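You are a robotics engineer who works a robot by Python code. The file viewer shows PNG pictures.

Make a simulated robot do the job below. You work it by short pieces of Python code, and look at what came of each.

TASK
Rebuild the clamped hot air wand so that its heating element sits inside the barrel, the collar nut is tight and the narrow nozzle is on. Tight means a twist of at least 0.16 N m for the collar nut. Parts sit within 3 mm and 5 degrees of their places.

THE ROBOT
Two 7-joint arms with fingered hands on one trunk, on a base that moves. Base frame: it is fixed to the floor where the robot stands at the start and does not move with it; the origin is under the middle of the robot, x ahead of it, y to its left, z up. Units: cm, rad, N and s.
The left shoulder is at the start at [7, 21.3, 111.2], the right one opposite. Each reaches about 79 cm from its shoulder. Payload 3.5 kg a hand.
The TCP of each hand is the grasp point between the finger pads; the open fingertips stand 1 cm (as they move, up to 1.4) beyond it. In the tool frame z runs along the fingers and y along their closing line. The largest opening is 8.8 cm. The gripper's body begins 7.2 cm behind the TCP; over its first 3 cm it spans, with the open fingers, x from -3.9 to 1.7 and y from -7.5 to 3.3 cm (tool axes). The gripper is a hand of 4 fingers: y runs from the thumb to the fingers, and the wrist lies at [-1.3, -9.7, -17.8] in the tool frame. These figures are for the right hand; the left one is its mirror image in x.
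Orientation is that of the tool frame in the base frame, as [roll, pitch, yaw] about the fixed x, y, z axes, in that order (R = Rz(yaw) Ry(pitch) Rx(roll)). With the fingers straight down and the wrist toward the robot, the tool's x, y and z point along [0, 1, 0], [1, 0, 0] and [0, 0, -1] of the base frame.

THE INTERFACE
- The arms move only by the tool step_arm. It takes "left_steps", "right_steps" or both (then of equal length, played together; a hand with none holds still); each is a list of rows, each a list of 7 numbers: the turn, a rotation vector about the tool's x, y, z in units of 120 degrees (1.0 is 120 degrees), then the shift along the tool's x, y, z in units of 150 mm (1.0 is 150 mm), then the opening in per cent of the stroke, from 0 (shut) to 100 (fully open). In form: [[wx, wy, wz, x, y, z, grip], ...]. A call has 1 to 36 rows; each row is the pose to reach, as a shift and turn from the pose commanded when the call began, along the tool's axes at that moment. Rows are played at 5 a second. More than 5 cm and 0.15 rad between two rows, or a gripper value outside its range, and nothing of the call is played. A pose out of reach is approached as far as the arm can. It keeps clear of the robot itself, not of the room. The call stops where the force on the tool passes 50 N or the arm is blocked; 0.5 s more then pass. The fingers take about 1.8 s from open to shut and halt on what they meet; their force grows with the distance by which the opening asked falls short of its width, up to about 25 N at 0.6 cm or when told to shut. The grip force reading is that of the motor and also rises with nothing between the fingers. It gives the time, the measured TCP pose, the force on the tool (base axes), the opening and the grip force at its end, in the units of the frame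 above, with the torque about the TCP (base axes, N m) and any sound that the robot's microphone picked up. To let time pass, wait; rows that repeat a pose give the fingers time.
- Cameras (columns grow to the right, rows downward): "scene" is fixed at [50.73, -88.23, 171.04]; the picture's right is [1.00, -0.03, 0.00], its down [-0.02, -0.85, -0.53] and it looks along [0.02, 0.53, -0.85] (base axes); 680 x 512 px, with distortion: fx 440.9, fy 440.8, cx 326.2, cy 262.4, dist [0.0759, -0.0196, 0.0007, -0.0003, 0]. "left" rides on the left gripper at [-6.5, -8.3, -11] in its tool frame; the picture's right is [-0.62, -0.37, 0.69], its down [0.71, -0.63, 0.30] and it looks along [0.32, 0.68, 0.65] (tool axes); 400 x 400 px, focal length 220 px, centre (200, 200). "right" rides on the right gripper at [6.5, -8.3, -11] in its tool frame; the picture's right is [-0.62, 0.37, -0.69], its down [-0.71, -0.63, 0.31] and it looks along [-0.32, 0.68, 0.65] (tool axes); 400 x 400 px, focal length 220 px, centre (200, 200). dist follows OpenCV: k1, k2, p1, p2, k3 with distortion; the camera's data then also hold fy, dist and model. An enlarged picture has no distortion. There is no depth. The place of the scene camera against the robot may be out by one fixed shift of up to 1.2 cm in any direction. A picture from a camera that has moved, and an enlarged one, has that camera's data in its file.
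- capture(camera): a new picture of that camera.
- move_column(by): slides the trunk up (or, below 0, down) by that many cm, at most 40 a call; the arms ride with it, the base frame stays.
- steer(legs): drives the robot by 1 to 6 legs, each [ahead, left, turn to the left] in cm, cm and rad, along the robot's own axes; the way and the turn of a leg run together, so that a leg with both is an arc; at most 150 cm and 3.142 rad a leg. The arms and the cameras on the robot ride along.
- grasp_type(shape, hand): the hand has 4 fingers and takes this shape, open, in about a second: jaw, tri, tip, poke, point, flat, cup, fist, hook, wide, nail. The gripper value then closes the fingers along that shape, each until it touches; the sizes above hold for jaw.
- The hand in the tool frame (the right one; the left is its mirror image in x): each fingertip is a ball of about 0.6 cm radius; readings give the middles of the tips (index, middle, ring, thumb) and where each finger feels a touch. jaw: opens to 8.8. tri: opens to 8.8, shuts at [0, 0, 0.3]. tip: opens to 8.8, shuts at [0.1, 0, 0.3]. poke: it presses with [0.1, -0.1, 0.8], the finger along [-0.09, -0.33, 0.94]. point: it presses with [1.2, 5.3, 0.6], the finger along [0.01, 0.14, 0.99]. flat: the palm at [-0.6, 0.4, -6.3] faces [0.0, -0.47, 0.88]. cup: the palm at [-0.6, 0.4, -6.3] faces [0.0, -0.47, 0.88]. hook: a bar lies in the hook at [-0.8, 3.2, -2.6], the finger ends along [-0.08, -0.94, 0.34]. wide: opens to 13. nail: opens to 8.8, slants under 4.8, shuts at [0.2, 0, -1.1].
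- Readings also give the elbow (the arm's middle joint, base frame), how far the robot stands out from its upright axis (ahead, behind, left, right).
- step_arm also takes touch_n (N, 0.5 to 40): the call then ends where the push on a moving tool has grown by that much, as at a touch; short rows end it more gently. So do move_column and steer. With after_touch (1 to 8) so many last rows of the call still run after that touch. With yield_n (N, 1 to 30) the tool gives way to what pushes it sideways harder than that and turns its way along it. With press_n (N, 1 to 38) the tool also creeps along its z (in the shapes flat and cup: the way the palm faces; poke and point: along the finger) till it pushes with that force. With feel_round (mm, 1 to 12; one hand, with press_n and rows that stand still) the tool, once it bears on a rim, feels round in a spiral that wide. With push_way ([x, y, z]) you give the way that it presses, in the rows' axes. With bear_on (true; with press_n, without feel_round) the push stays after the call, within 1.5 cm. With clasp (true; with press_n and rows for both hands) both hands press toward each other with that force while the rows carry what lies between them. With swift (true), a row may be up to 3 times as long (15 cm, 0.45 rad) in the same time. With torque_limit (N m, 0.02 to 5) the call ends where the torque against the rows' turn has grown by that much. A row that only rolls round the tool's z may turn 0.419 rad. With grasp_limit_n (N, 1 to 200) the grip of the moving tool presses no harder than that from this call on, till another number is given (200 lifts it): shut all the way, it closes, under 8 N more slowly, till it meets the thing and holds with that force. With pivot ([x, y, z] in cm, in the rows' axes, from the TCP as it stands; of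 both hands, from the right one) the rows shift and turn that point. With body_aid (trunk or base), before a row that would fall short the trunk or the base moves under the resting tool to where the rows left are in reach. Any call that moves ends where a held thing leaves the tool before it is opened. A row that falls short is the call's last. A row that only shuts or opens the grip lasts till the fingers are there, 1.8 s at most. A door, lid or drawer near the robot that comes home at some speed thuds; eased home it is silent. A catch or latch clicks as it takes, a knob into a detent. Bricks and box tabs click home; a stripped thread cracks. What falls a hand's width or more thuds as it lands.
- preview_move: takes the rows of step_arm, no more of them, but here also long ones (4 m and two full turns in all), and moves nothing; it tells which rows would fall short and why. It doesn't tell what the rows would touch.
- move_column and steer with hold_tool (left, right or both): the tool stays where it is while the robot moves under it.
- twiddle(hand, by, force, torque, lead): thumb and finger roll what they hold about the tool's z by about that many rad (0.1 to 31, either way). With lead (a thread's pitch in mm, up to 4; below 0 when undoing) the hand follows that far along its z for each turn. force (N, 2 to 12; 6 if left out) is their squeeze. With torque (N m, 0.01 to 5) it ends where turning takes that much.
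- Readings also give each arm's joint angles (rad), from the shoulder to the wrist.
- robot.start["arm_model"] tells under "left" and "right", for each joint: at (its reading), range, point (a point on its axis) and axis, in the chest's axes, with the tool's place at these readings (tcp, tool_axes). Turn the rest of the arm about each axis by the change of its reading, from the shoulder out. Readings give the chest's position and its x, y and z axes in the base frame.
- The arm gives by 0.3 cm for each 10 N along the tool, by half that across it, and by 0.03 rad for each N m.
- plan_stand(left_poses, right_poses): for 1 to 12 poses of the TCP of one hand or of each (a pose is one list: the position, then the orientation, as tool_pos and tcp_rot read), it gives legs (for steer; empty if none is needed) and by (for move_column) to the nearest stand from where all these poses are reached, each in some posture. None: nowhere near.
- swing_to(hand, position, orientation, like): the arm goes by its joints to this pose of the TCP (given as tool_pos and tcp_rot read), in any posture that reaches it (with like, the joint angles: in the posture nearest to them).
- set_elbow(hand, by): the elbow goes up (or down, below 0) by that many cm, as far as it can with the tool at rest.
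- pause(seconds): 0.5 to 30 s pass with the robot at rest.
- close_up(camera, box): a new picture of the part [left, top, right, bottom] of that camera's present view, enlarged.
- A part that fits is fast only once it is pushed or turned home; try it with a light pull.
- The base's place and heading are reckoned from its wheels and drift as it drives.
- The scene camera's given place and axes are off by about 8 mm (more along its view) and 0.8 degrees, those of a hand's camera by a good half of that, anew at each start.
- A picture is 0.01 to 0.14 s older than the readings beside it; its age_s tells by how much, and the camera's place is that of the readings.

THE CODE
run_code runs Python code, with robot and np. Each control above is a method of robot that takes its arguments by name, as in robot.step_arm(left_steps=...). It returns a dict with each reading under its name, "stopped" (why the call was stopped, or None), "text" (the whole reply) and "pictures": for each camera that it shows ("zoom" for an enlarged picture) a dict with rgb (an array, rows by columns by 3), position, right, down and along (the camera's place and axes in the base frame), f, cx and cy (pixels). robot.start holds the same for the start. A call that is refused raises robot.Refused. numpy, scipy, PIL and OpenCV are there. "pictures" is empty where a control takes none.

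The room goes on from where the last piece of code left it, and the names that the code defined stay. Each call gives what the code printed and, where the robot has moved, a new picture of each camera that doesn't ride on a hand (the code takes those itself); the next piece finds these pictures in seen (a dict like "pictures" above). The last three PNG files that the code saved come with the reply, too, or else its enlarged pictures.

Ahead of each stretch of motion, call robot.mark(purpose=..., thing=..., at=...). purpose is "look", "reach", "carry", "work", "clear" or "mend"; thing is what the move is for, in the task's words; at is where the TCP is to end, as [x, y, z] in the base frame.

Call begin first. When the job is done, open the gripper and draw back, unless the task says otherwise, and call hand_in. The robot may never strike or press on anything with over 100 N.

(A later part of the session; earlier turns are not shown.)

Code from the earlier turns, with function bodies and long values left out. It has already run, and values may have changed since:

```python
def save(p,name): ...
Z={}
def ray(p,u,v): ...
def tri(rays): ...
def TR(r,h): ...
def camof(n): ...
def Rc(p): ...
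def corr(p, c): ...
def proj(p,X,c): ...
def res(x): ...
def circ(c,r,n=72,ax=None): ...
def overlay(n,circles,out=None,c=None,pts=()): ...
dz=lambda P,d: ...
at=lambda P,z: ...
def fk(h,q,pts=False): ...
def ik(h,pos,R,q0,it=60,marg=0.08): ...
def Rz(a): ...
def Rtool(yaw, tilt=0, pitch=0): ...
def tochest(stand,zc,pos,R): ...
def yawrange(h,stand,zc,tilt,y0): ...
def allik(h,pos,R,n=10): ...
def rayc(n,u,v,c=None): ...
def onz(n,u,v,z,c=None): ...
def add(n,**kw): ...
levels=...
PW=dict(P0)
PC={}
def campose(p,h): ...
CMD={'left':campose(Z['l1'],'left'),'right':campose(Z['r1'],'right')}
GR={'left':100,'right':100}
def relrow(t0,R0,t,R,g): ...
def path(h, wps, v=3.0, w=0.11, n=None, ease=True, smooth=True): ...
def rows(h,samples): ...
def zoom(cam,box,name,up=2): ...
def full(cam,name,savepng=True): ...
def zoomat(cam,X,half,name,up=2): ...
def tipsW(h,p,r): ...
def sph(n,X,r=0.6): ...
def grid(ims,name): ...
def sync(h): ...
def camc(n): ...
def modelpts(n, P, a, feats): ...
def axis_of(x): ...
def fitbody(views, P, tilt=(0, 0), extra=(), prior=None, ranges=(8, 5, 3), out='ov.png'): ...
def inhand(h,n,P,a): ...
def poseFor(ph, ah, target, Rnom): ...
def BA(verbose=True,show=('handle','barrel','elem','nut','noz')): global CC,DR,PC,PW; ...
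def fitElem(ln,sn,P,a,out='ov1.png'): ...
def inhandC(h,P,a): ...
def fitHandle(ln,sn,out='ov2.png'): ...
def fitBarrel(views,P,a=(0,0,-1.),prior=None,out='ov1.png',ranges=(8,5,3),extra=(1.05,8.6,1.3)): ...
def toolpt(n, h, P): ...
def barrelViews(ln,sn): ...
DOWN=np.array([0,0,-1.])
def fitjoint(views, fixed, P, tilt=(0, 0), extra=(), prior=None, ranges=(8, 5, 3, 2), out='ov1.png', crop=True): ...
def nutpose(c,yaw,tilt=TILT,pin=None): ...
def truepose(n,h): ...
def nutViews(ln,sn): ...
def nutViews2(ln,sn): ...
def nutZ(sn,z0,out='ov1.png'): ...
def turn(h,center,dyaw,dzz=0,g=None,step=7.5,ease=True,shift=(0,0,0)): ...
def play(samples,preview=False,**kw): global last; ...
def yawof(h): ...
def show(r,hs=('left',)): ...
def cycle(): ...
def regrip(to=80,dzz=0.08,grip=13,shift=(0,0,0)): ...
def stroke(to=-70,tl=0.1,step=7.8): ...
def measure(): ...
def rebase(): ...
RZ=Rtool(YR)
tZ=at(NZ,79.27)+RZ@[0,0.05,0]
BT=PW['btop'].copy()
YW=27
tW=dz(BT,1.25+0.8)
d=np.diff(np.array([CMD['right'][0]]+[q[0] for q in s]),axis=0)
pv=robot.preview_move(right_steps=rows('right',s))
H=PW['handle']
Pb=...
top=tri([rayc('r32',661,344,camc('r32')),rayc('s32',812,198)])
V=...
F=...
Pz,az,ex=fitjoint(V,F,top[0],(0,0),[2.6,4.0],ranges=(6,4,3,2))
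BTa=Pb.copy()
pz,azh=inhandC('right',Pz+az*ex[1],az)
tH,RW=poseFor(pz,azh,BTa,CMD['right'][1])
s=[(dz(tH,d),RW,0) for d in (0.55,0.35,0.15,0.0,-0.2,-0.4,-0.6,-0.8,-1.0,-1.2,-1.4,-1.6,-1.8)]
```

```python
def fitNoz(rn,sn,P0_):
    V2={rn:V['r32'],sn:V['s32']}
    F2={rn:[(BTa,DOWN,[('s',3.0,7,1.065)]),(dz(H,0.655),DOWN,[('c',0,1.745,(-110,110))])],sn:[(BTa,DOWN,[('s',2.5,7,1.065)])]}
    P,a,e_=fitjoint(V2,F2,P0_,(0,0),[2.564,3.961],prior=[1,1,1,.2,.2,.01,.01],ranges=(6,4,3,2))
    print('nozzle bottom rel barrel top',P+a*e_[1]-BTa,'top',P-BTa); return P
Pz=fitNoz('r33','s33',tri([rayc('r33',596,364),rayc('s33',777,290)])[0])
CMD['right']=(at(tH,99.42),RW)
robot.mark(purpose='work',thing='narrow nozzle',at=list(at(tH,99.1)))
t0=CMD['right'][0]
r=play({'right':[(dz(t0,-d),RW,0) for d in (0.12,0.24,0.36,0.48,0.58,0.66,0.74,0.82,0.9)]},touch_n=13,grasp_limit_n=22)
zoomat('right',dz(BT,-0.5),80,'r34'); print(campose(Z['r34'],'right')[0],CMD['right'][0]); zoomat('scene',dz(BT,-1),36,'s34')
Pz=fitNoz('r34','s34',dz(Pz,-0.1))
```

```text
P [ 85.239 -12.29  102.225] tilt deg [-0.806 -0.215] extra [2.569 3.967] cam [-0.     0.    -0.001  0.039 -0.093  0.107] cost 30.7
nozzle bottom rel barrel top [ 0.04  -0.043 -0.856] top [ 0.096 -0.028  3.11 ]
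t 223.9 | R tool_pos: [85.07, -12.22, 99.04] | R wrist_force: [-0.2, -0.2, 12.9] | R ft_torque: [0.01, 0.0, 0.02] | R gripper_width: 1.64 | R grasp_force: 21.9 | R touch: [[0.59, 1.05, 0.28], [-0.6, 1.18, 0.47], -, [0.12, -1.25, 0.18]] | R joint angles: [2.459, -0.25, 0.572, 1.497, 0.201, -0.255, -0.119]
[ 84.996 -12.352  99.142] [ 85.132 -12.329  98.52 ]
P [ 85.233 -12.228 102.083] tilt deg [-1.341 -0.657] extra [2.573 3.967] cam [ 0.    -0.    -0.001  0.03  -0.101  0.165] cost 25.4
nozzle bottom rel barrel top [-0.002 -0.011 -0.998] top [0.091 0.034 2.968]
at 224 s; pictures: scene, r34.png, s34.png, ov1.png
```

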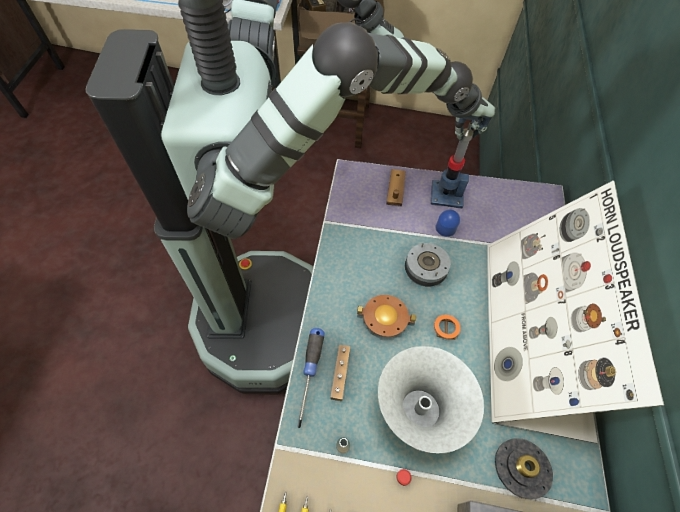

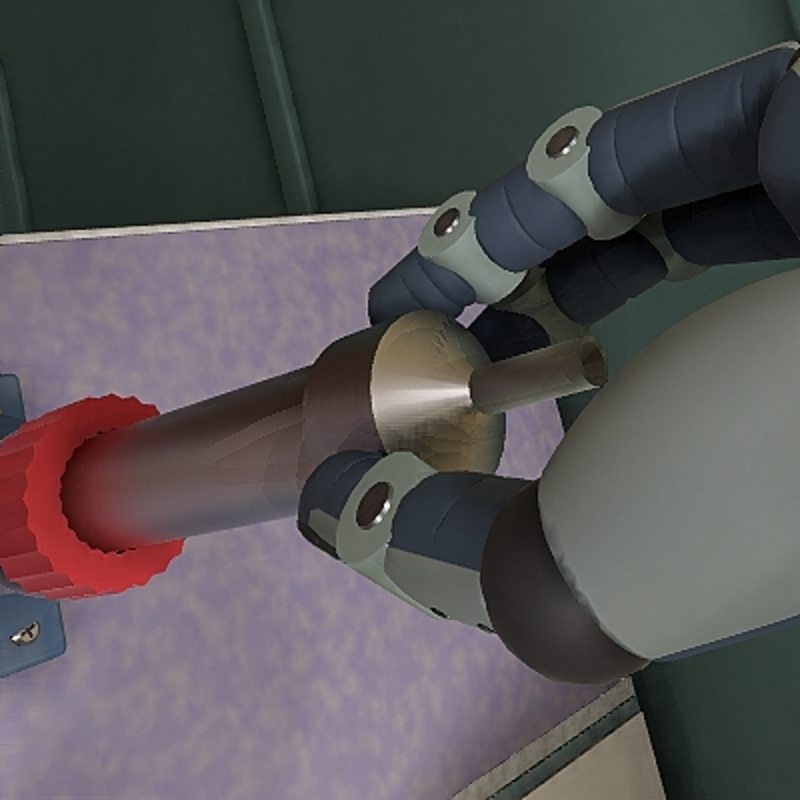

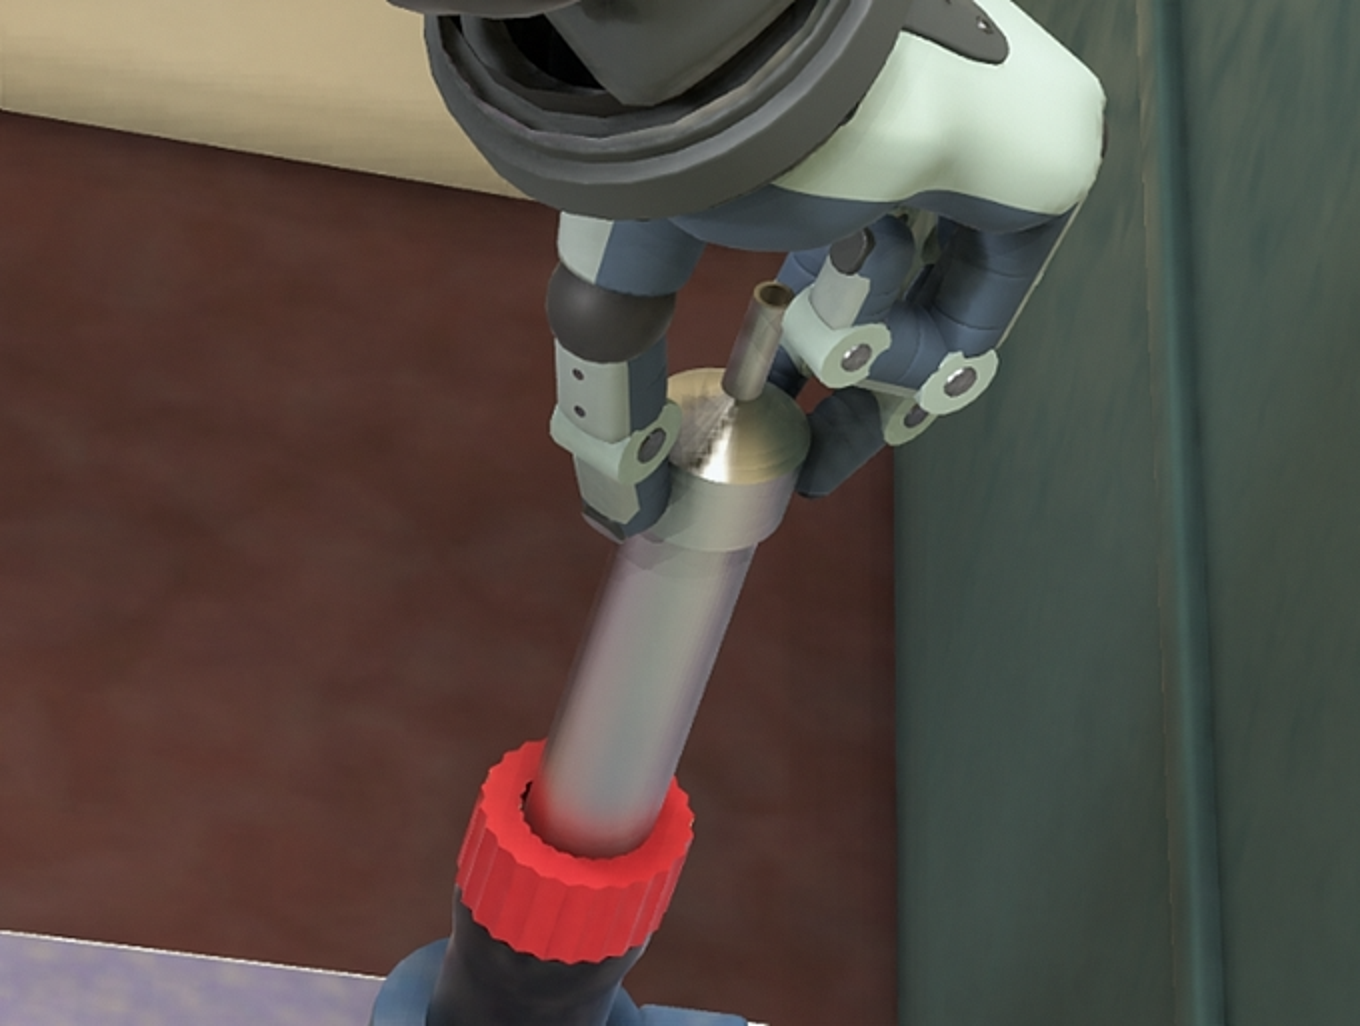

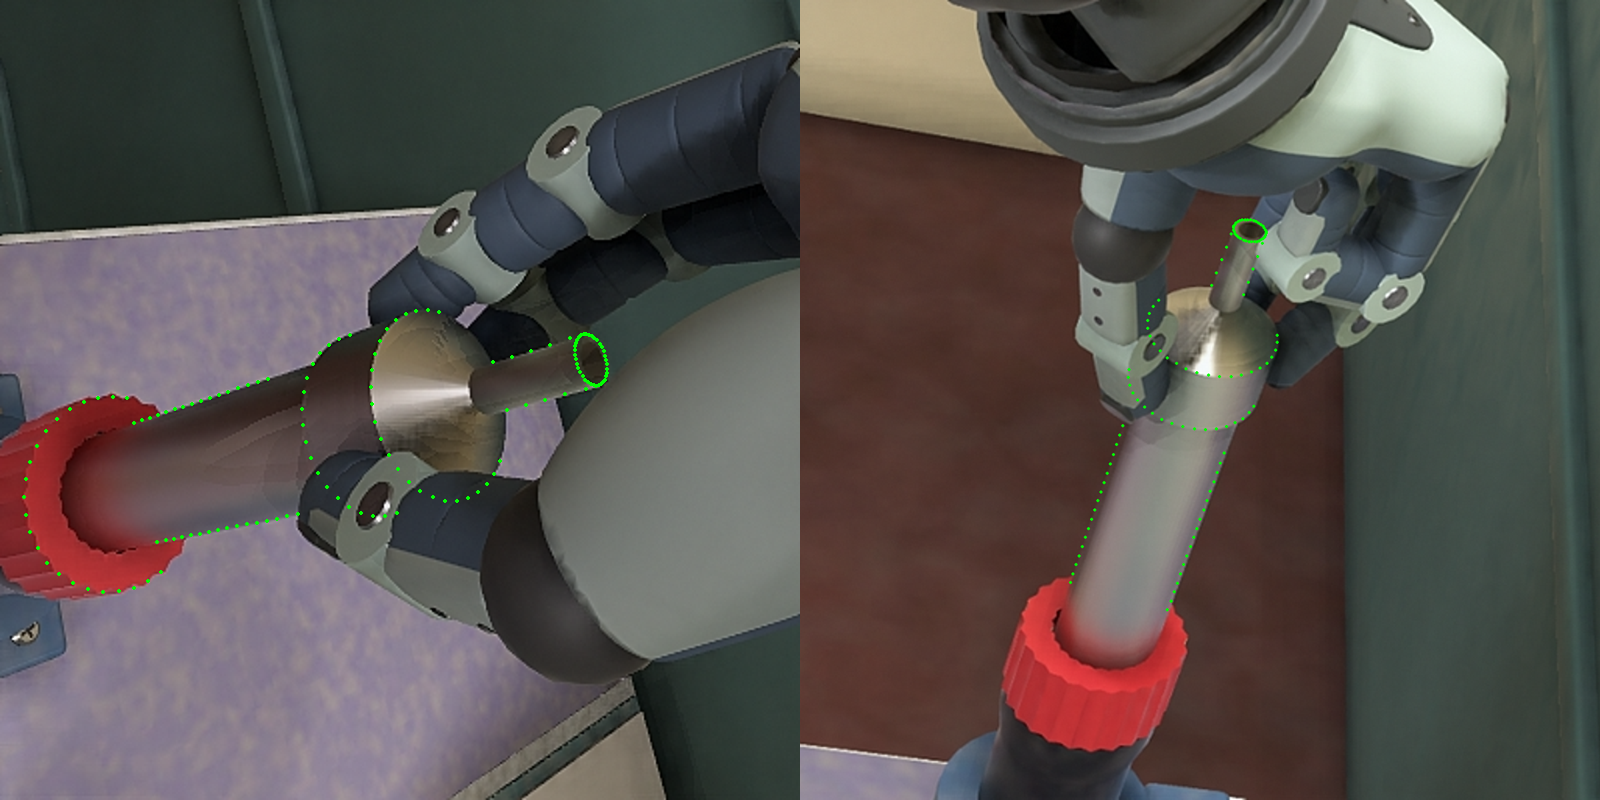

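```python
t0=CMD['right'][0]
r=play({'right':[(dz(t0,-d),RW,0) for d in (0.08,0.16,0.24,0.32,0.40,0.48,0.48)]},grasp_limit_n=25)
zoomat('right',dz(BT,-0.5),80,'r35'); print(campose(Z['r35'],'right')[0],CMD['right'][0]); zoomat('scene',dz(BT,-1),36,'s35')
Pz=fitNoz('r35','s35',dz(Pz,-0.08))
```

```text
t 225.3 | R tool_pos: [85.19, -12.13, 98.73] | R wrist_force: [-2.2, -0.2, 12.7] | R ft_torque: [-0.01, -0.07, 0.0] | R gripper_width: 1.6 | R grasp_force: 24.7 | R touch: [[0.58, 1.15, 0.32], [-0.56, 1.1, 0.65], -, [0.01, -1.28, 0.24]] | R joint angles: [2.431, -0.22, 0.62, 1.496, 0.26, -0.237, -0.162] | heard: snap
[ 85.141 -12.221  98.769] [ 85.132 -12.329  98.04 ]
P [ 85.362 -12.255 102.087] tilt deg [-4.869 -0.003] extra [2.563 3.963] cam [-0.001 -0.    -0.001  0.05   0.    -0.029] cost 27.5
nozzle bottom rel barrel top [-0.117  0.007 -0.976] top [0.219 0.007 2.973]
at 225 s; pictures: scene, r35.png, s35.png, ov1.png
```

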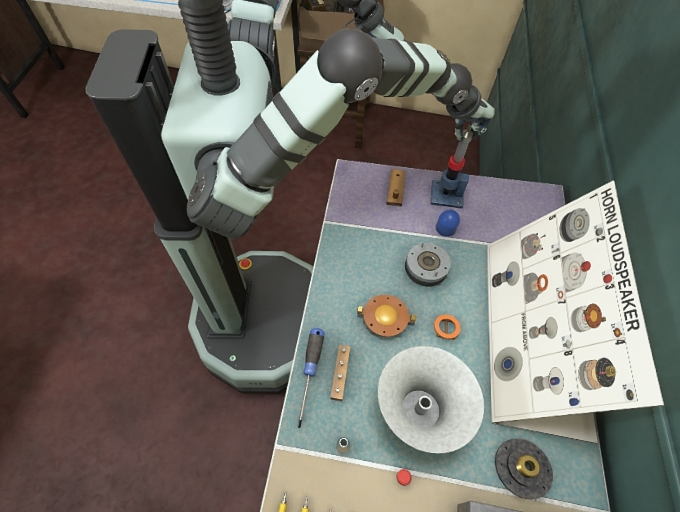

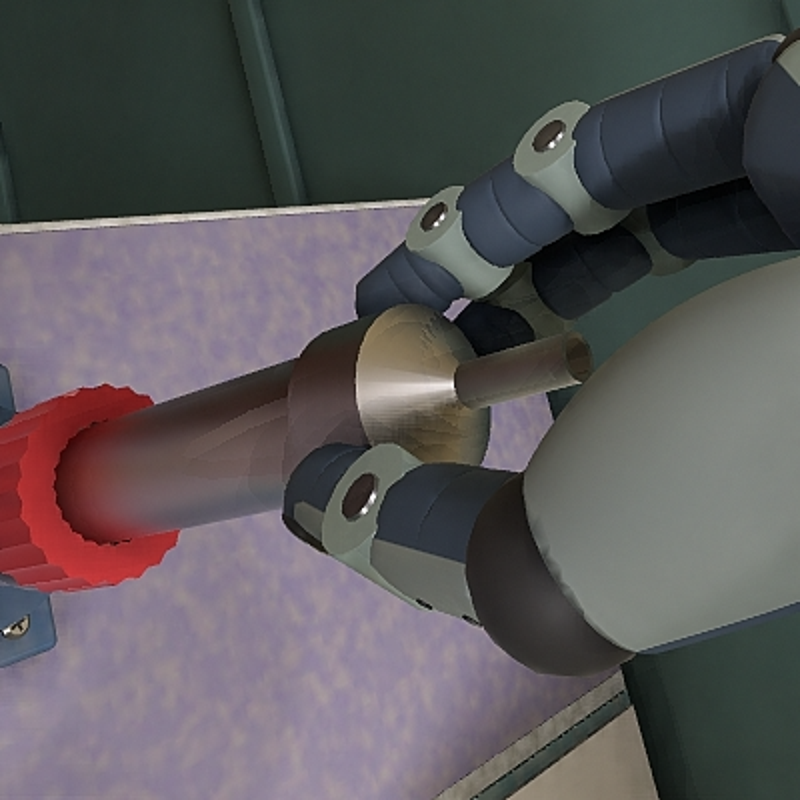

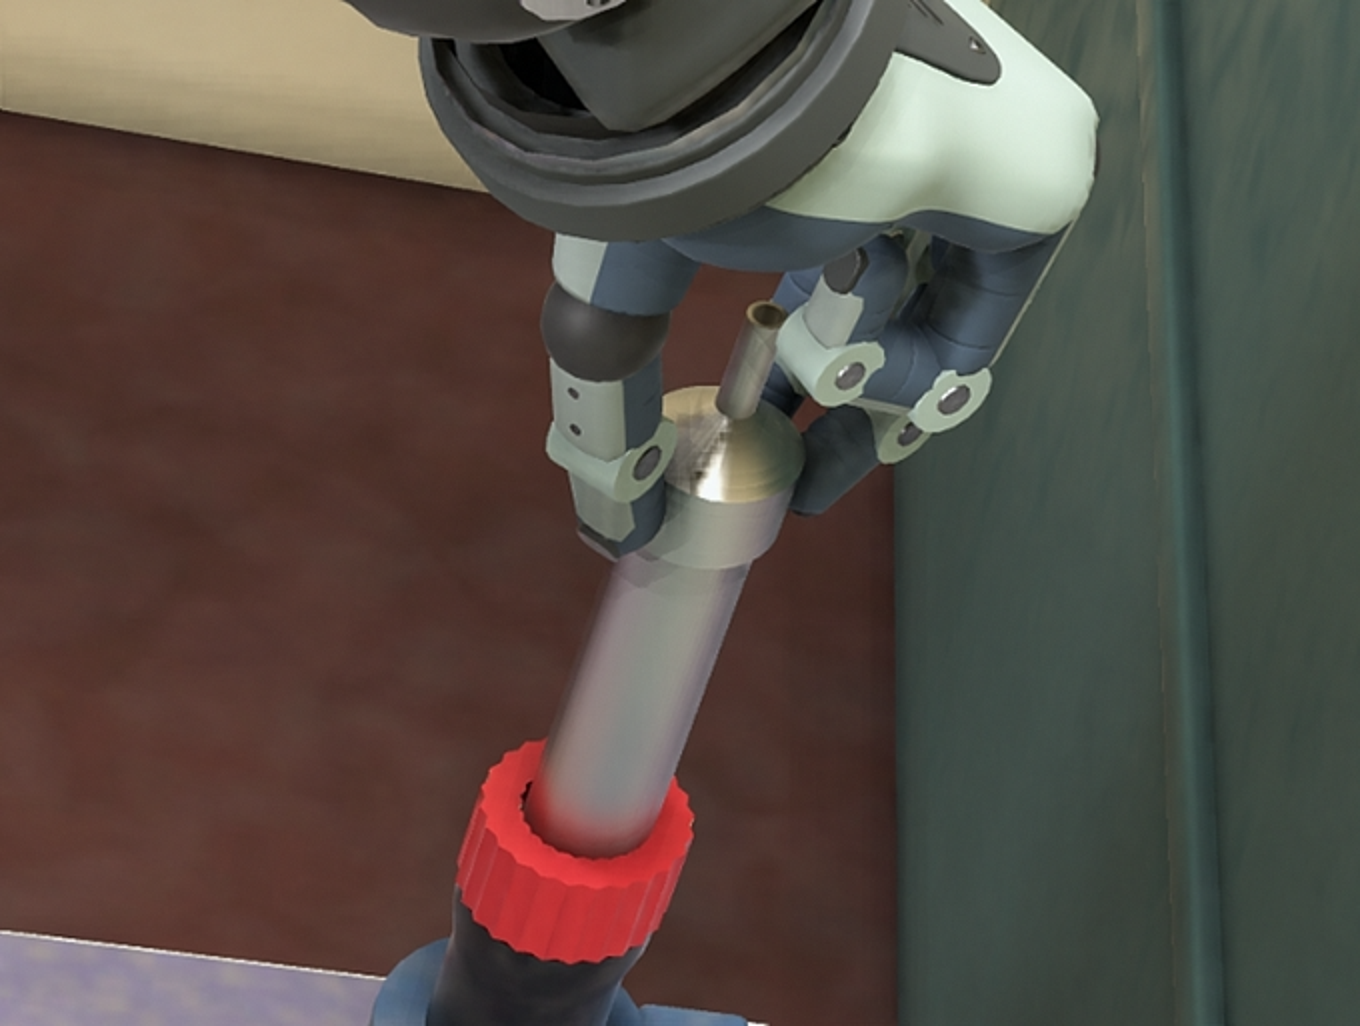

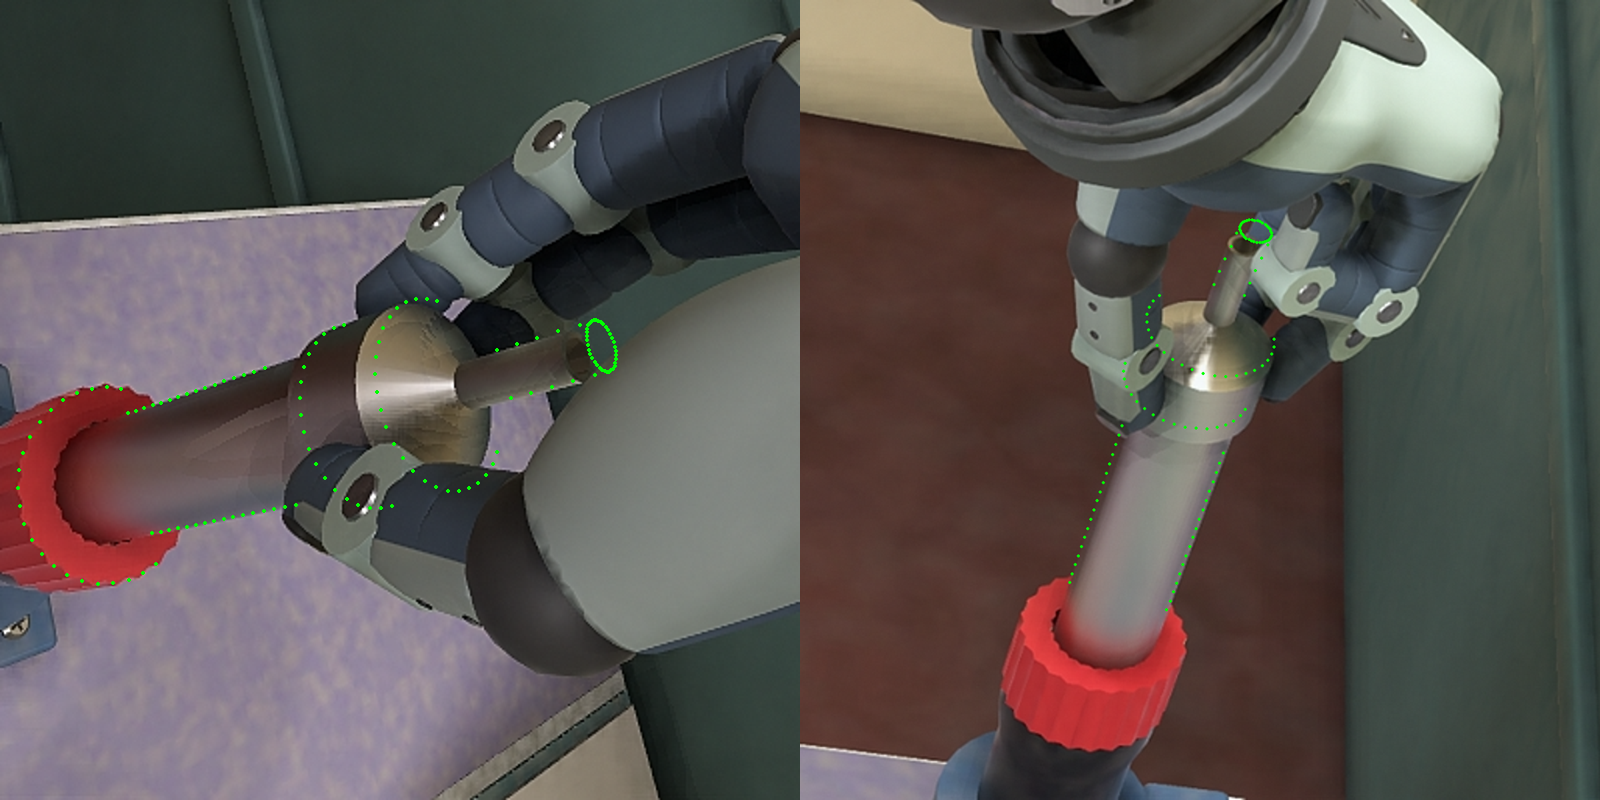

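```python
Pz=fitNoz('r35','s35',tri([rayc('r35',579,358),rayc('s35',767,315)])[0])
t0=CMD['right'][0]
r=play({'right':[(dz(t0,d),RW,0) for d in (0.3,0.55,0.7,0.7,0.7)]})
zoomat('right',dz(BT,-0.5),80,'r36'); zoomat('scene',dz(BT,-1),36,'s36')
Pz=fitNoz('r36','s36',Pz)
```

```text
P [ 85.22  -12.261 101.718] tilt deg [-0.976 -0.263] extra [2.572 3.966] cam [-0.001 -0.    -0.001  0.005  0.037  0.075] cost 24.0
nozzle bottom rel barrel top [ 0.009 -0.017 -1.361] top [0.077 0.001 2.604]
t 226.4 | R tool_pos: [85.17, -12.18, 98.74] | R wrist_force: [-0.2, 0.6, 4.7] | R mean force: [-0.19, 0.14, 3.86] | R ft_torque: [-0.01, -0.05, 0.01] | R gripper_width: 1.57 | R grasp_force: 24.9 | R touch: [[0.47, 1.04, 0.26], [-0.58, 1.15, 0.49], -, [-0.04, -1.27, 0.19]] | R joint angles: [2.436, -0.22, 0.621, 1.496, 0.262, -0.25, -0.162]
P [ 85.249 -12.283 101.69 ] tilt deg [-1.053 -0.047] extra [2.571 3.966] cam [-0.001  0.    -0.001  0.007 -0.036  0.13 ] cost 30.3
nozzle bottom rel barrel top [ 0.034 -0.025 -1.389] top [ 0.106 -0.021  2.576]
at 226 s; pictures: scene, r36.png, s36.png, ov1.png
```

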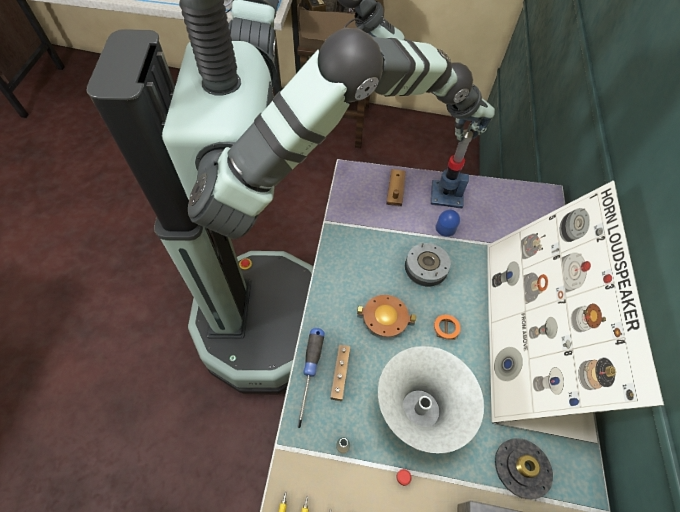

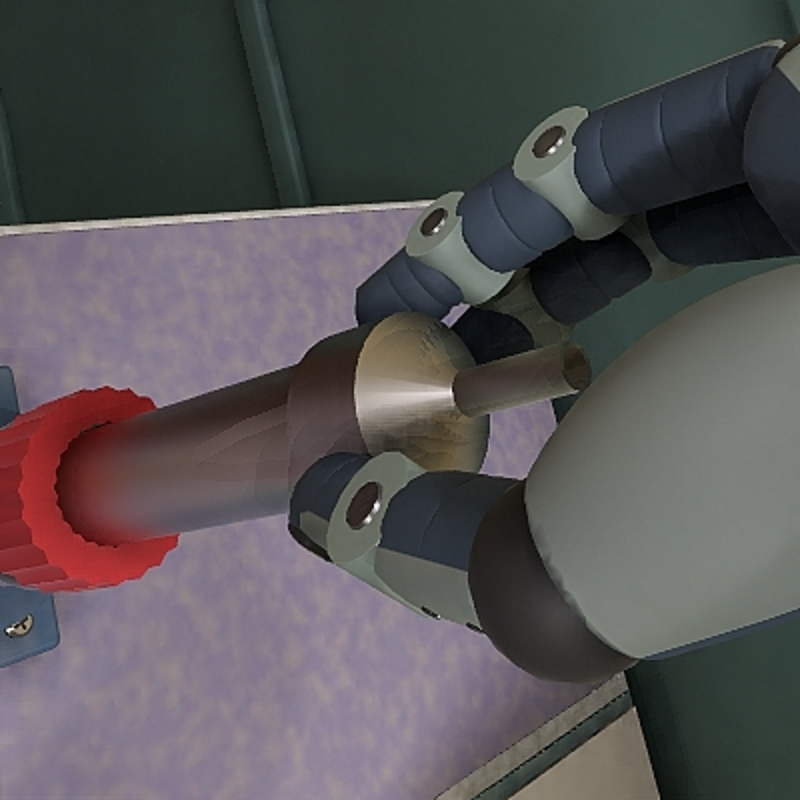

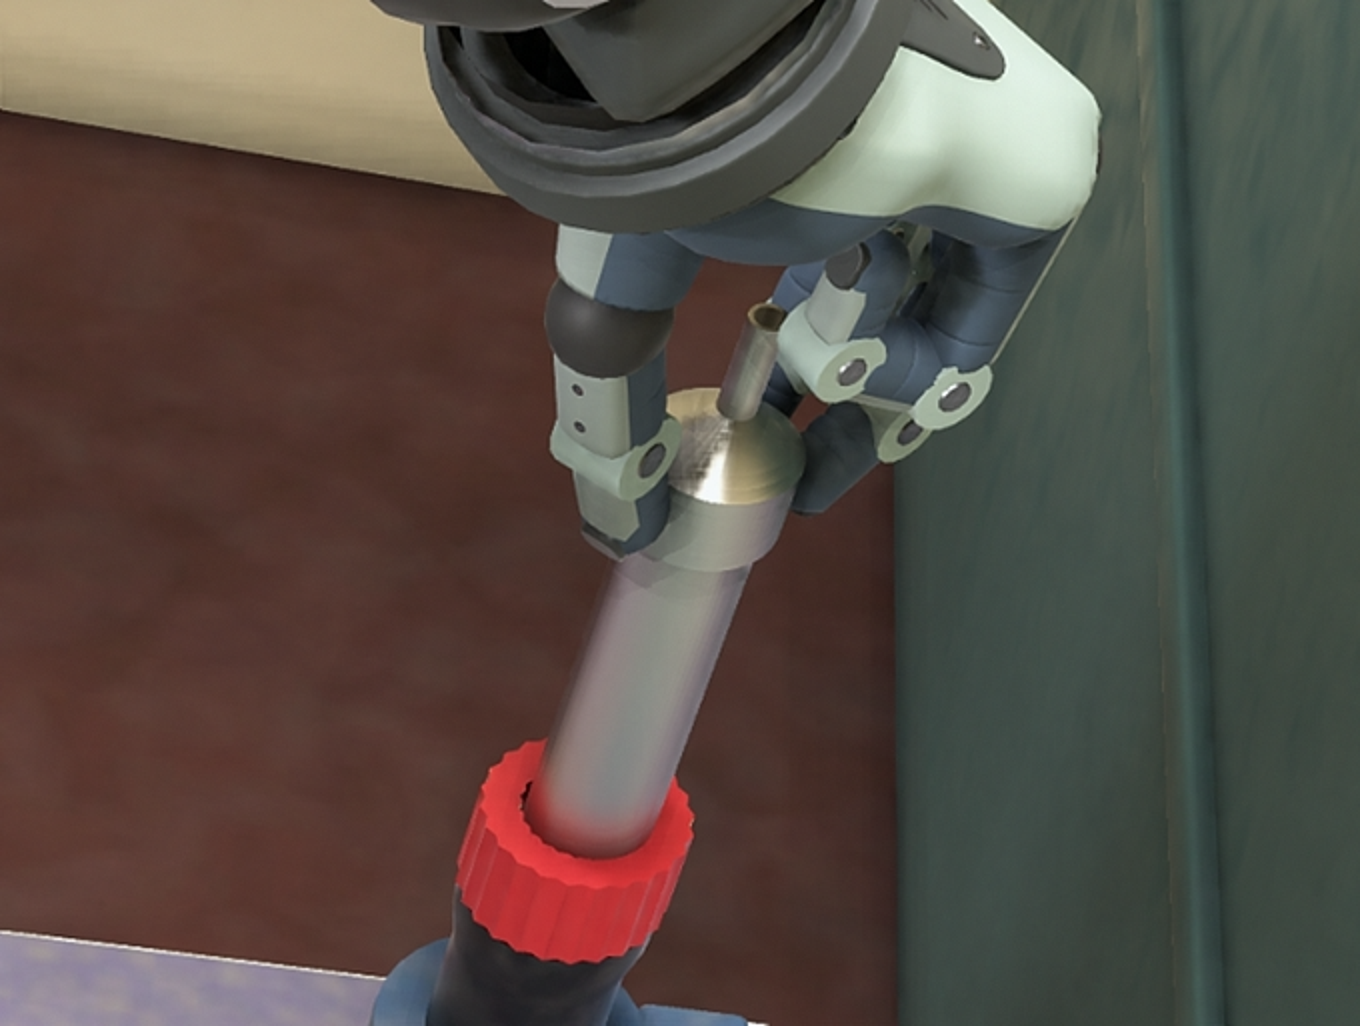

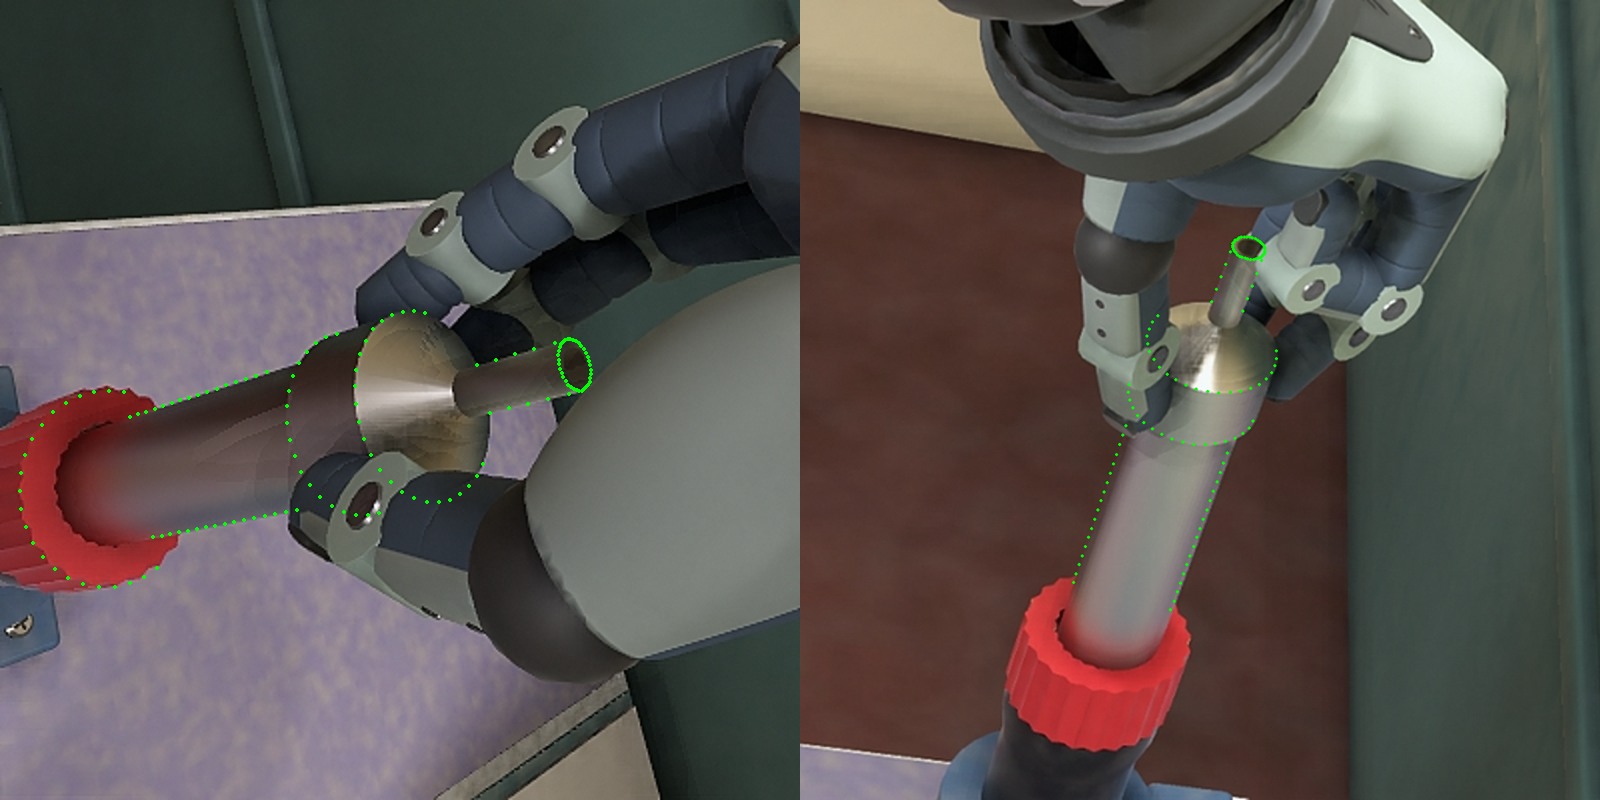

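```python
t0=CMD['right'][0]
r=play({'right':[(dz(t0,d),RW,0) for d in (0.18,0.33,0.42,0.42,0.42)]})
zoomat('right',dz(BT,-0.5),80,'r37'); zoomat('scene',dz(BT,-1),36,'s37')
Pz=fitNoz('r37','s37',Pz)
```

```text
t 227.5 | R tool_pos: [85.06, -12.29, 99.0] | R wrist_force: [-0.2, -0.1, -3.8] | R mean force: [-0.37, 0.43, -3.37] | R ft_torque: [-0.01, 0.04, 0.01] | R gripper_width: 1.52 | R grasp_force: 24.8 | R touch: [[0.58, 1.07, 0.47], [-0.62, 1.29, 0.46], -, [-0.13, -1.19, 0.17]] | R joint angles: [2.442, -0.218, 0.623, 1.497, 0.264, -0.257, -0.161]
P [ 85.266 -12.277 101.656] tilt deg [-1.64  -0.171] extra [2.571 3.966] cam [ 0.     0.001 -0.001  0.015 -0.099  0.18 ] cost 25.4
nozzle bottom rel barrel top [ 0.01  -0.027 -1.422] top [ 0.123 -0.015  2.542]
at 228 s; pictures: scene, r37.png, s37.png, ov1.png
```

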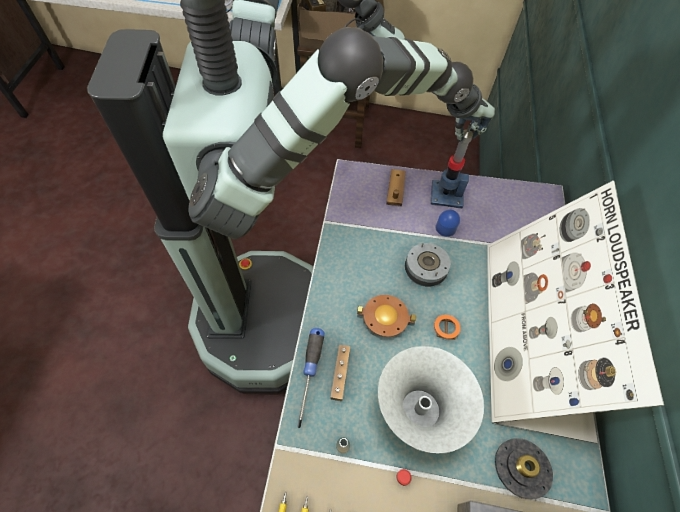

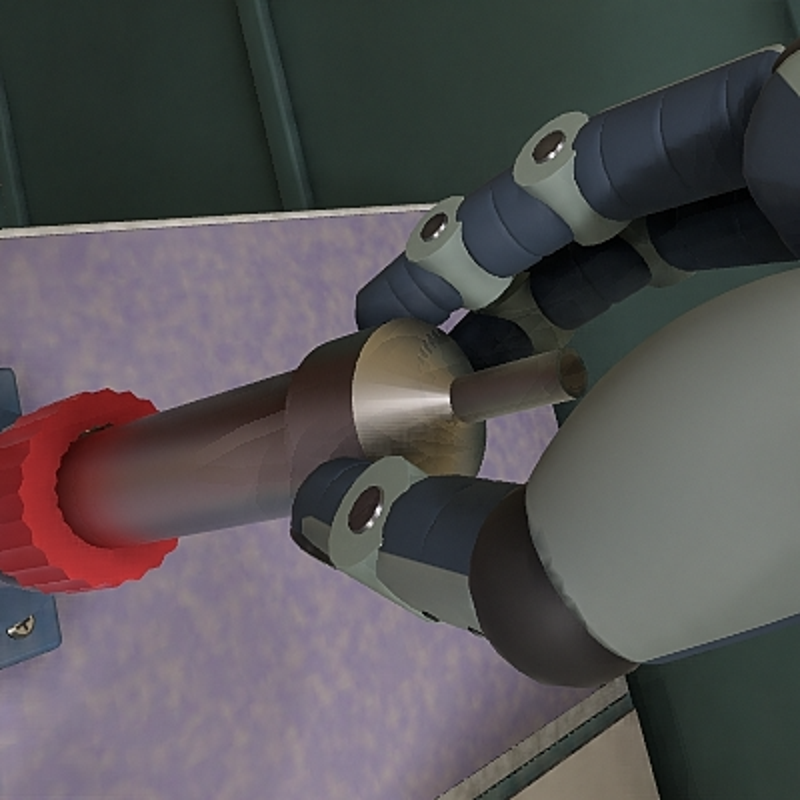

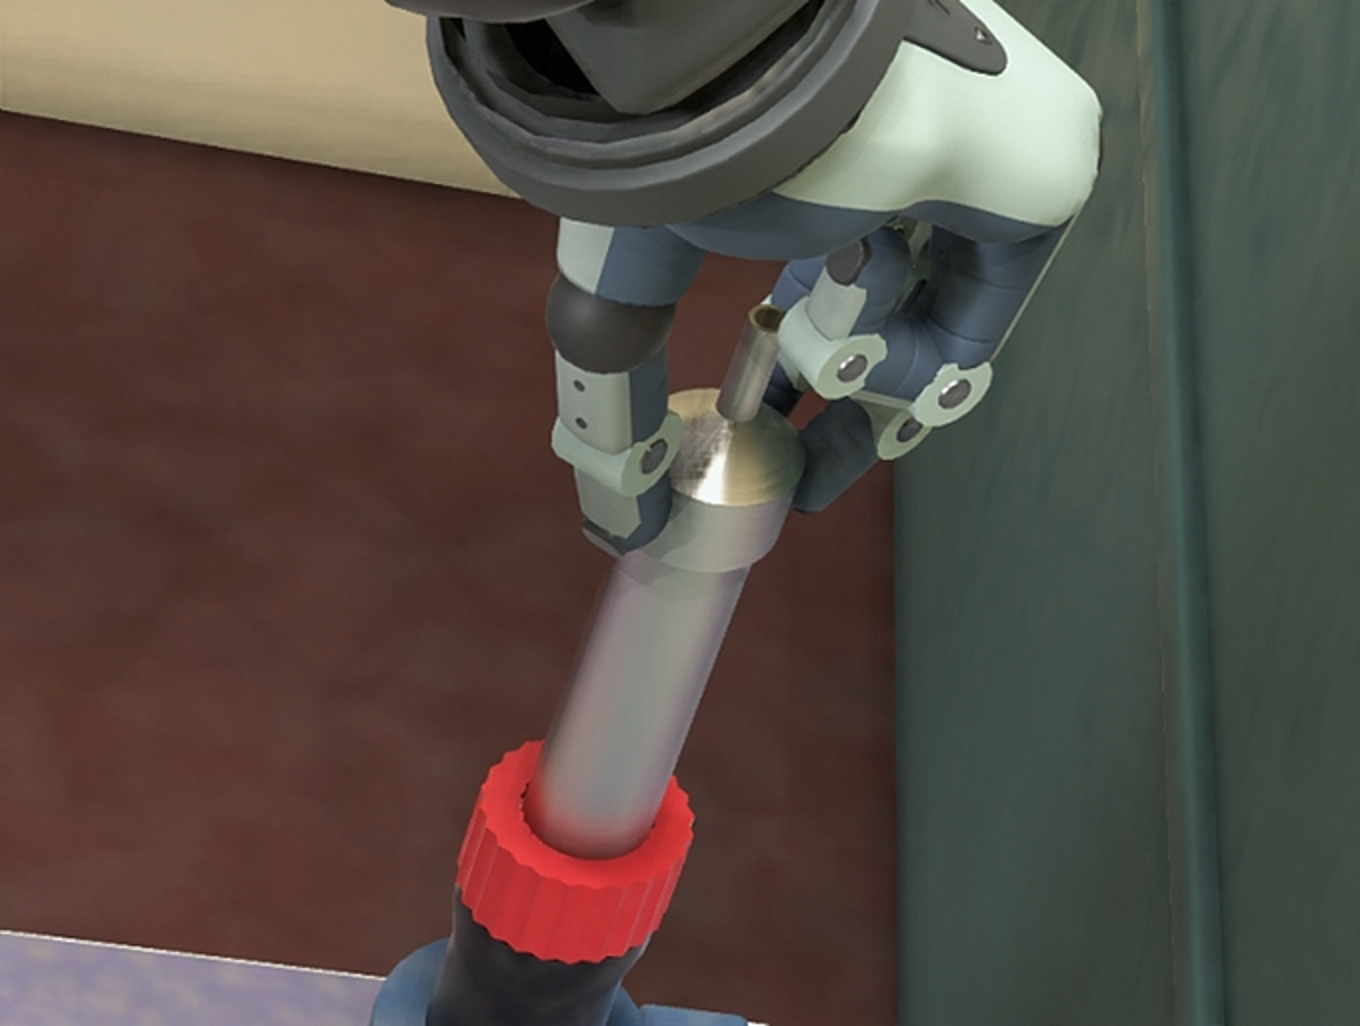

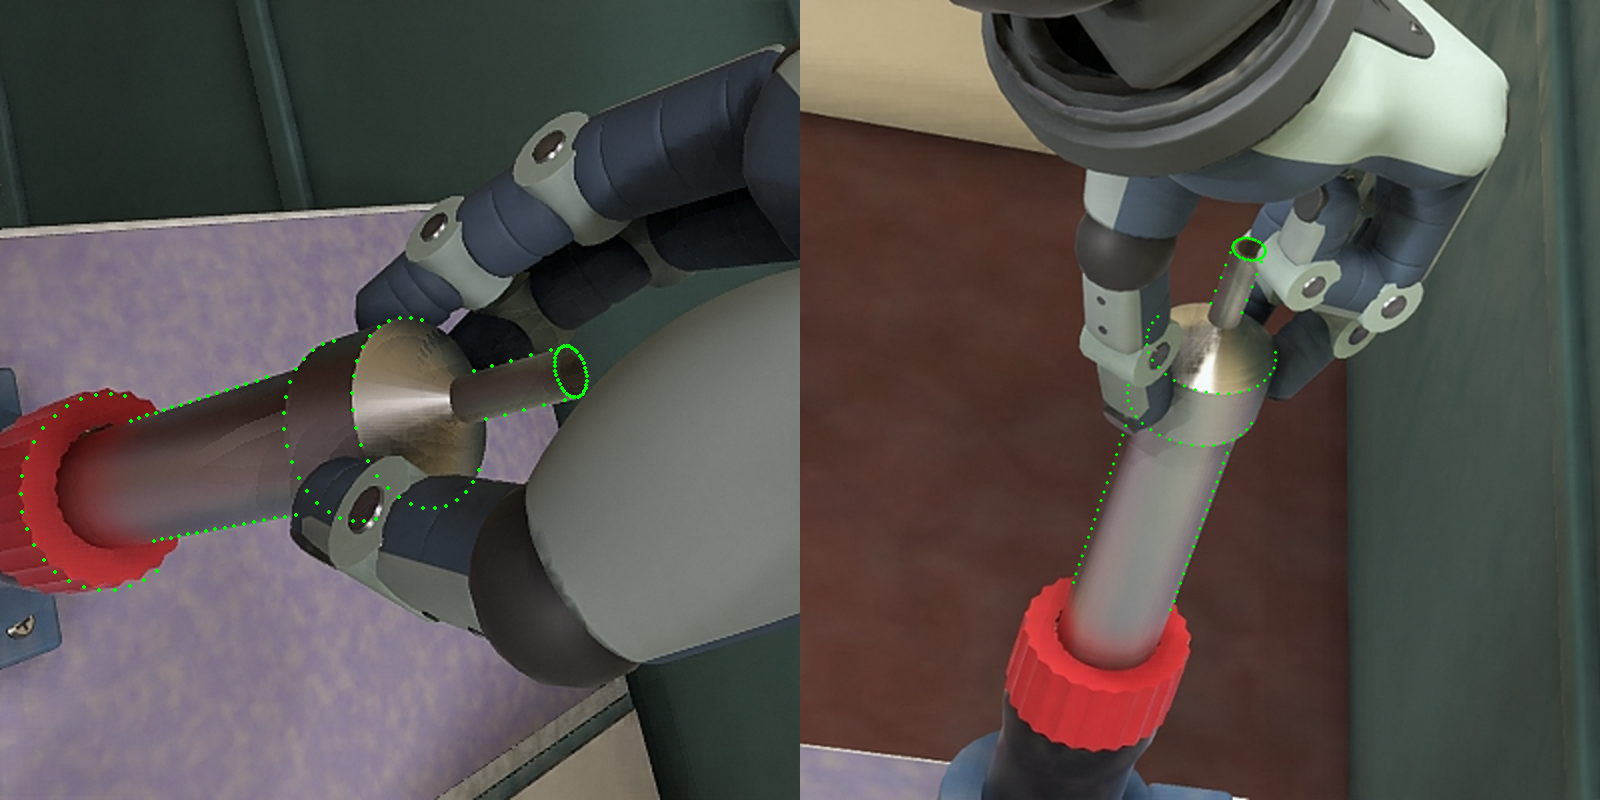

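```python
t0=CMD['right'][0]; tP=np.array([75,-32,107.5])
robot.mark(purpose='clear',thing='narrow nozzle',at=list(tP))
GR['right']=55
s=path('right',[(dz(t0,5.0),RW,60),(dz(t0,7.5)+[-1.5,-4,0],Rtool(27),70),(tP,Rtool(22),85)],v=3.0)
GR['right']=0
pv=robot.preview_move(right_steps=rows('right',s)); print(pv['text'])
if pv['text'].startswith('every row'):
    r=play({'right':[(t0,RW,55)]})
    r=play({'right':s})
    zoomat('scene',dz(H,5),40,'s38'); zoomat('right',dz(H,6),60,'r38'); zoomat('left',dz(H,3),66,'l38')
```

```text
every row is in reach
right fingertips at the last pose, as now bent (base frame): [[76.0, -30.7, 107.0], [76.6, -32.1, 107.1], [75.5, -34.0, 113.0], [73.5, -32.6, 107.2]]
t 229.1 | R tool_pos: [85.17, -12.26, 99.09] | R wrist_force: [-0.8, 0.8, -0.9] | R mean force: [-0.33, 0.15, -1.21] | R ft_torque: [0.03, -0.02, -0.02] | R gripper_width: 4.73 | R grasp_force: 0.0 | R joint angles: [2.443, -0.218, 0.623, 1.496, 0.264, -0.258, -0.161]
t 232.5 | R tool_pos: [74.9, -31.94, 107.32] | R wrist_force: [0.6, 0.5, 0.8] | R ft_torque: [-0.01, -0.01, 0.0] | R gripper_width: 7.71 | R grasp_force: 0.0 | R joint angles: [2.948, 0.332, 0.442, 2.107, 0.288, -0.304, -0.358]
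at 232 s; pictures: scene, s38.png, r38.png, l38.png
```

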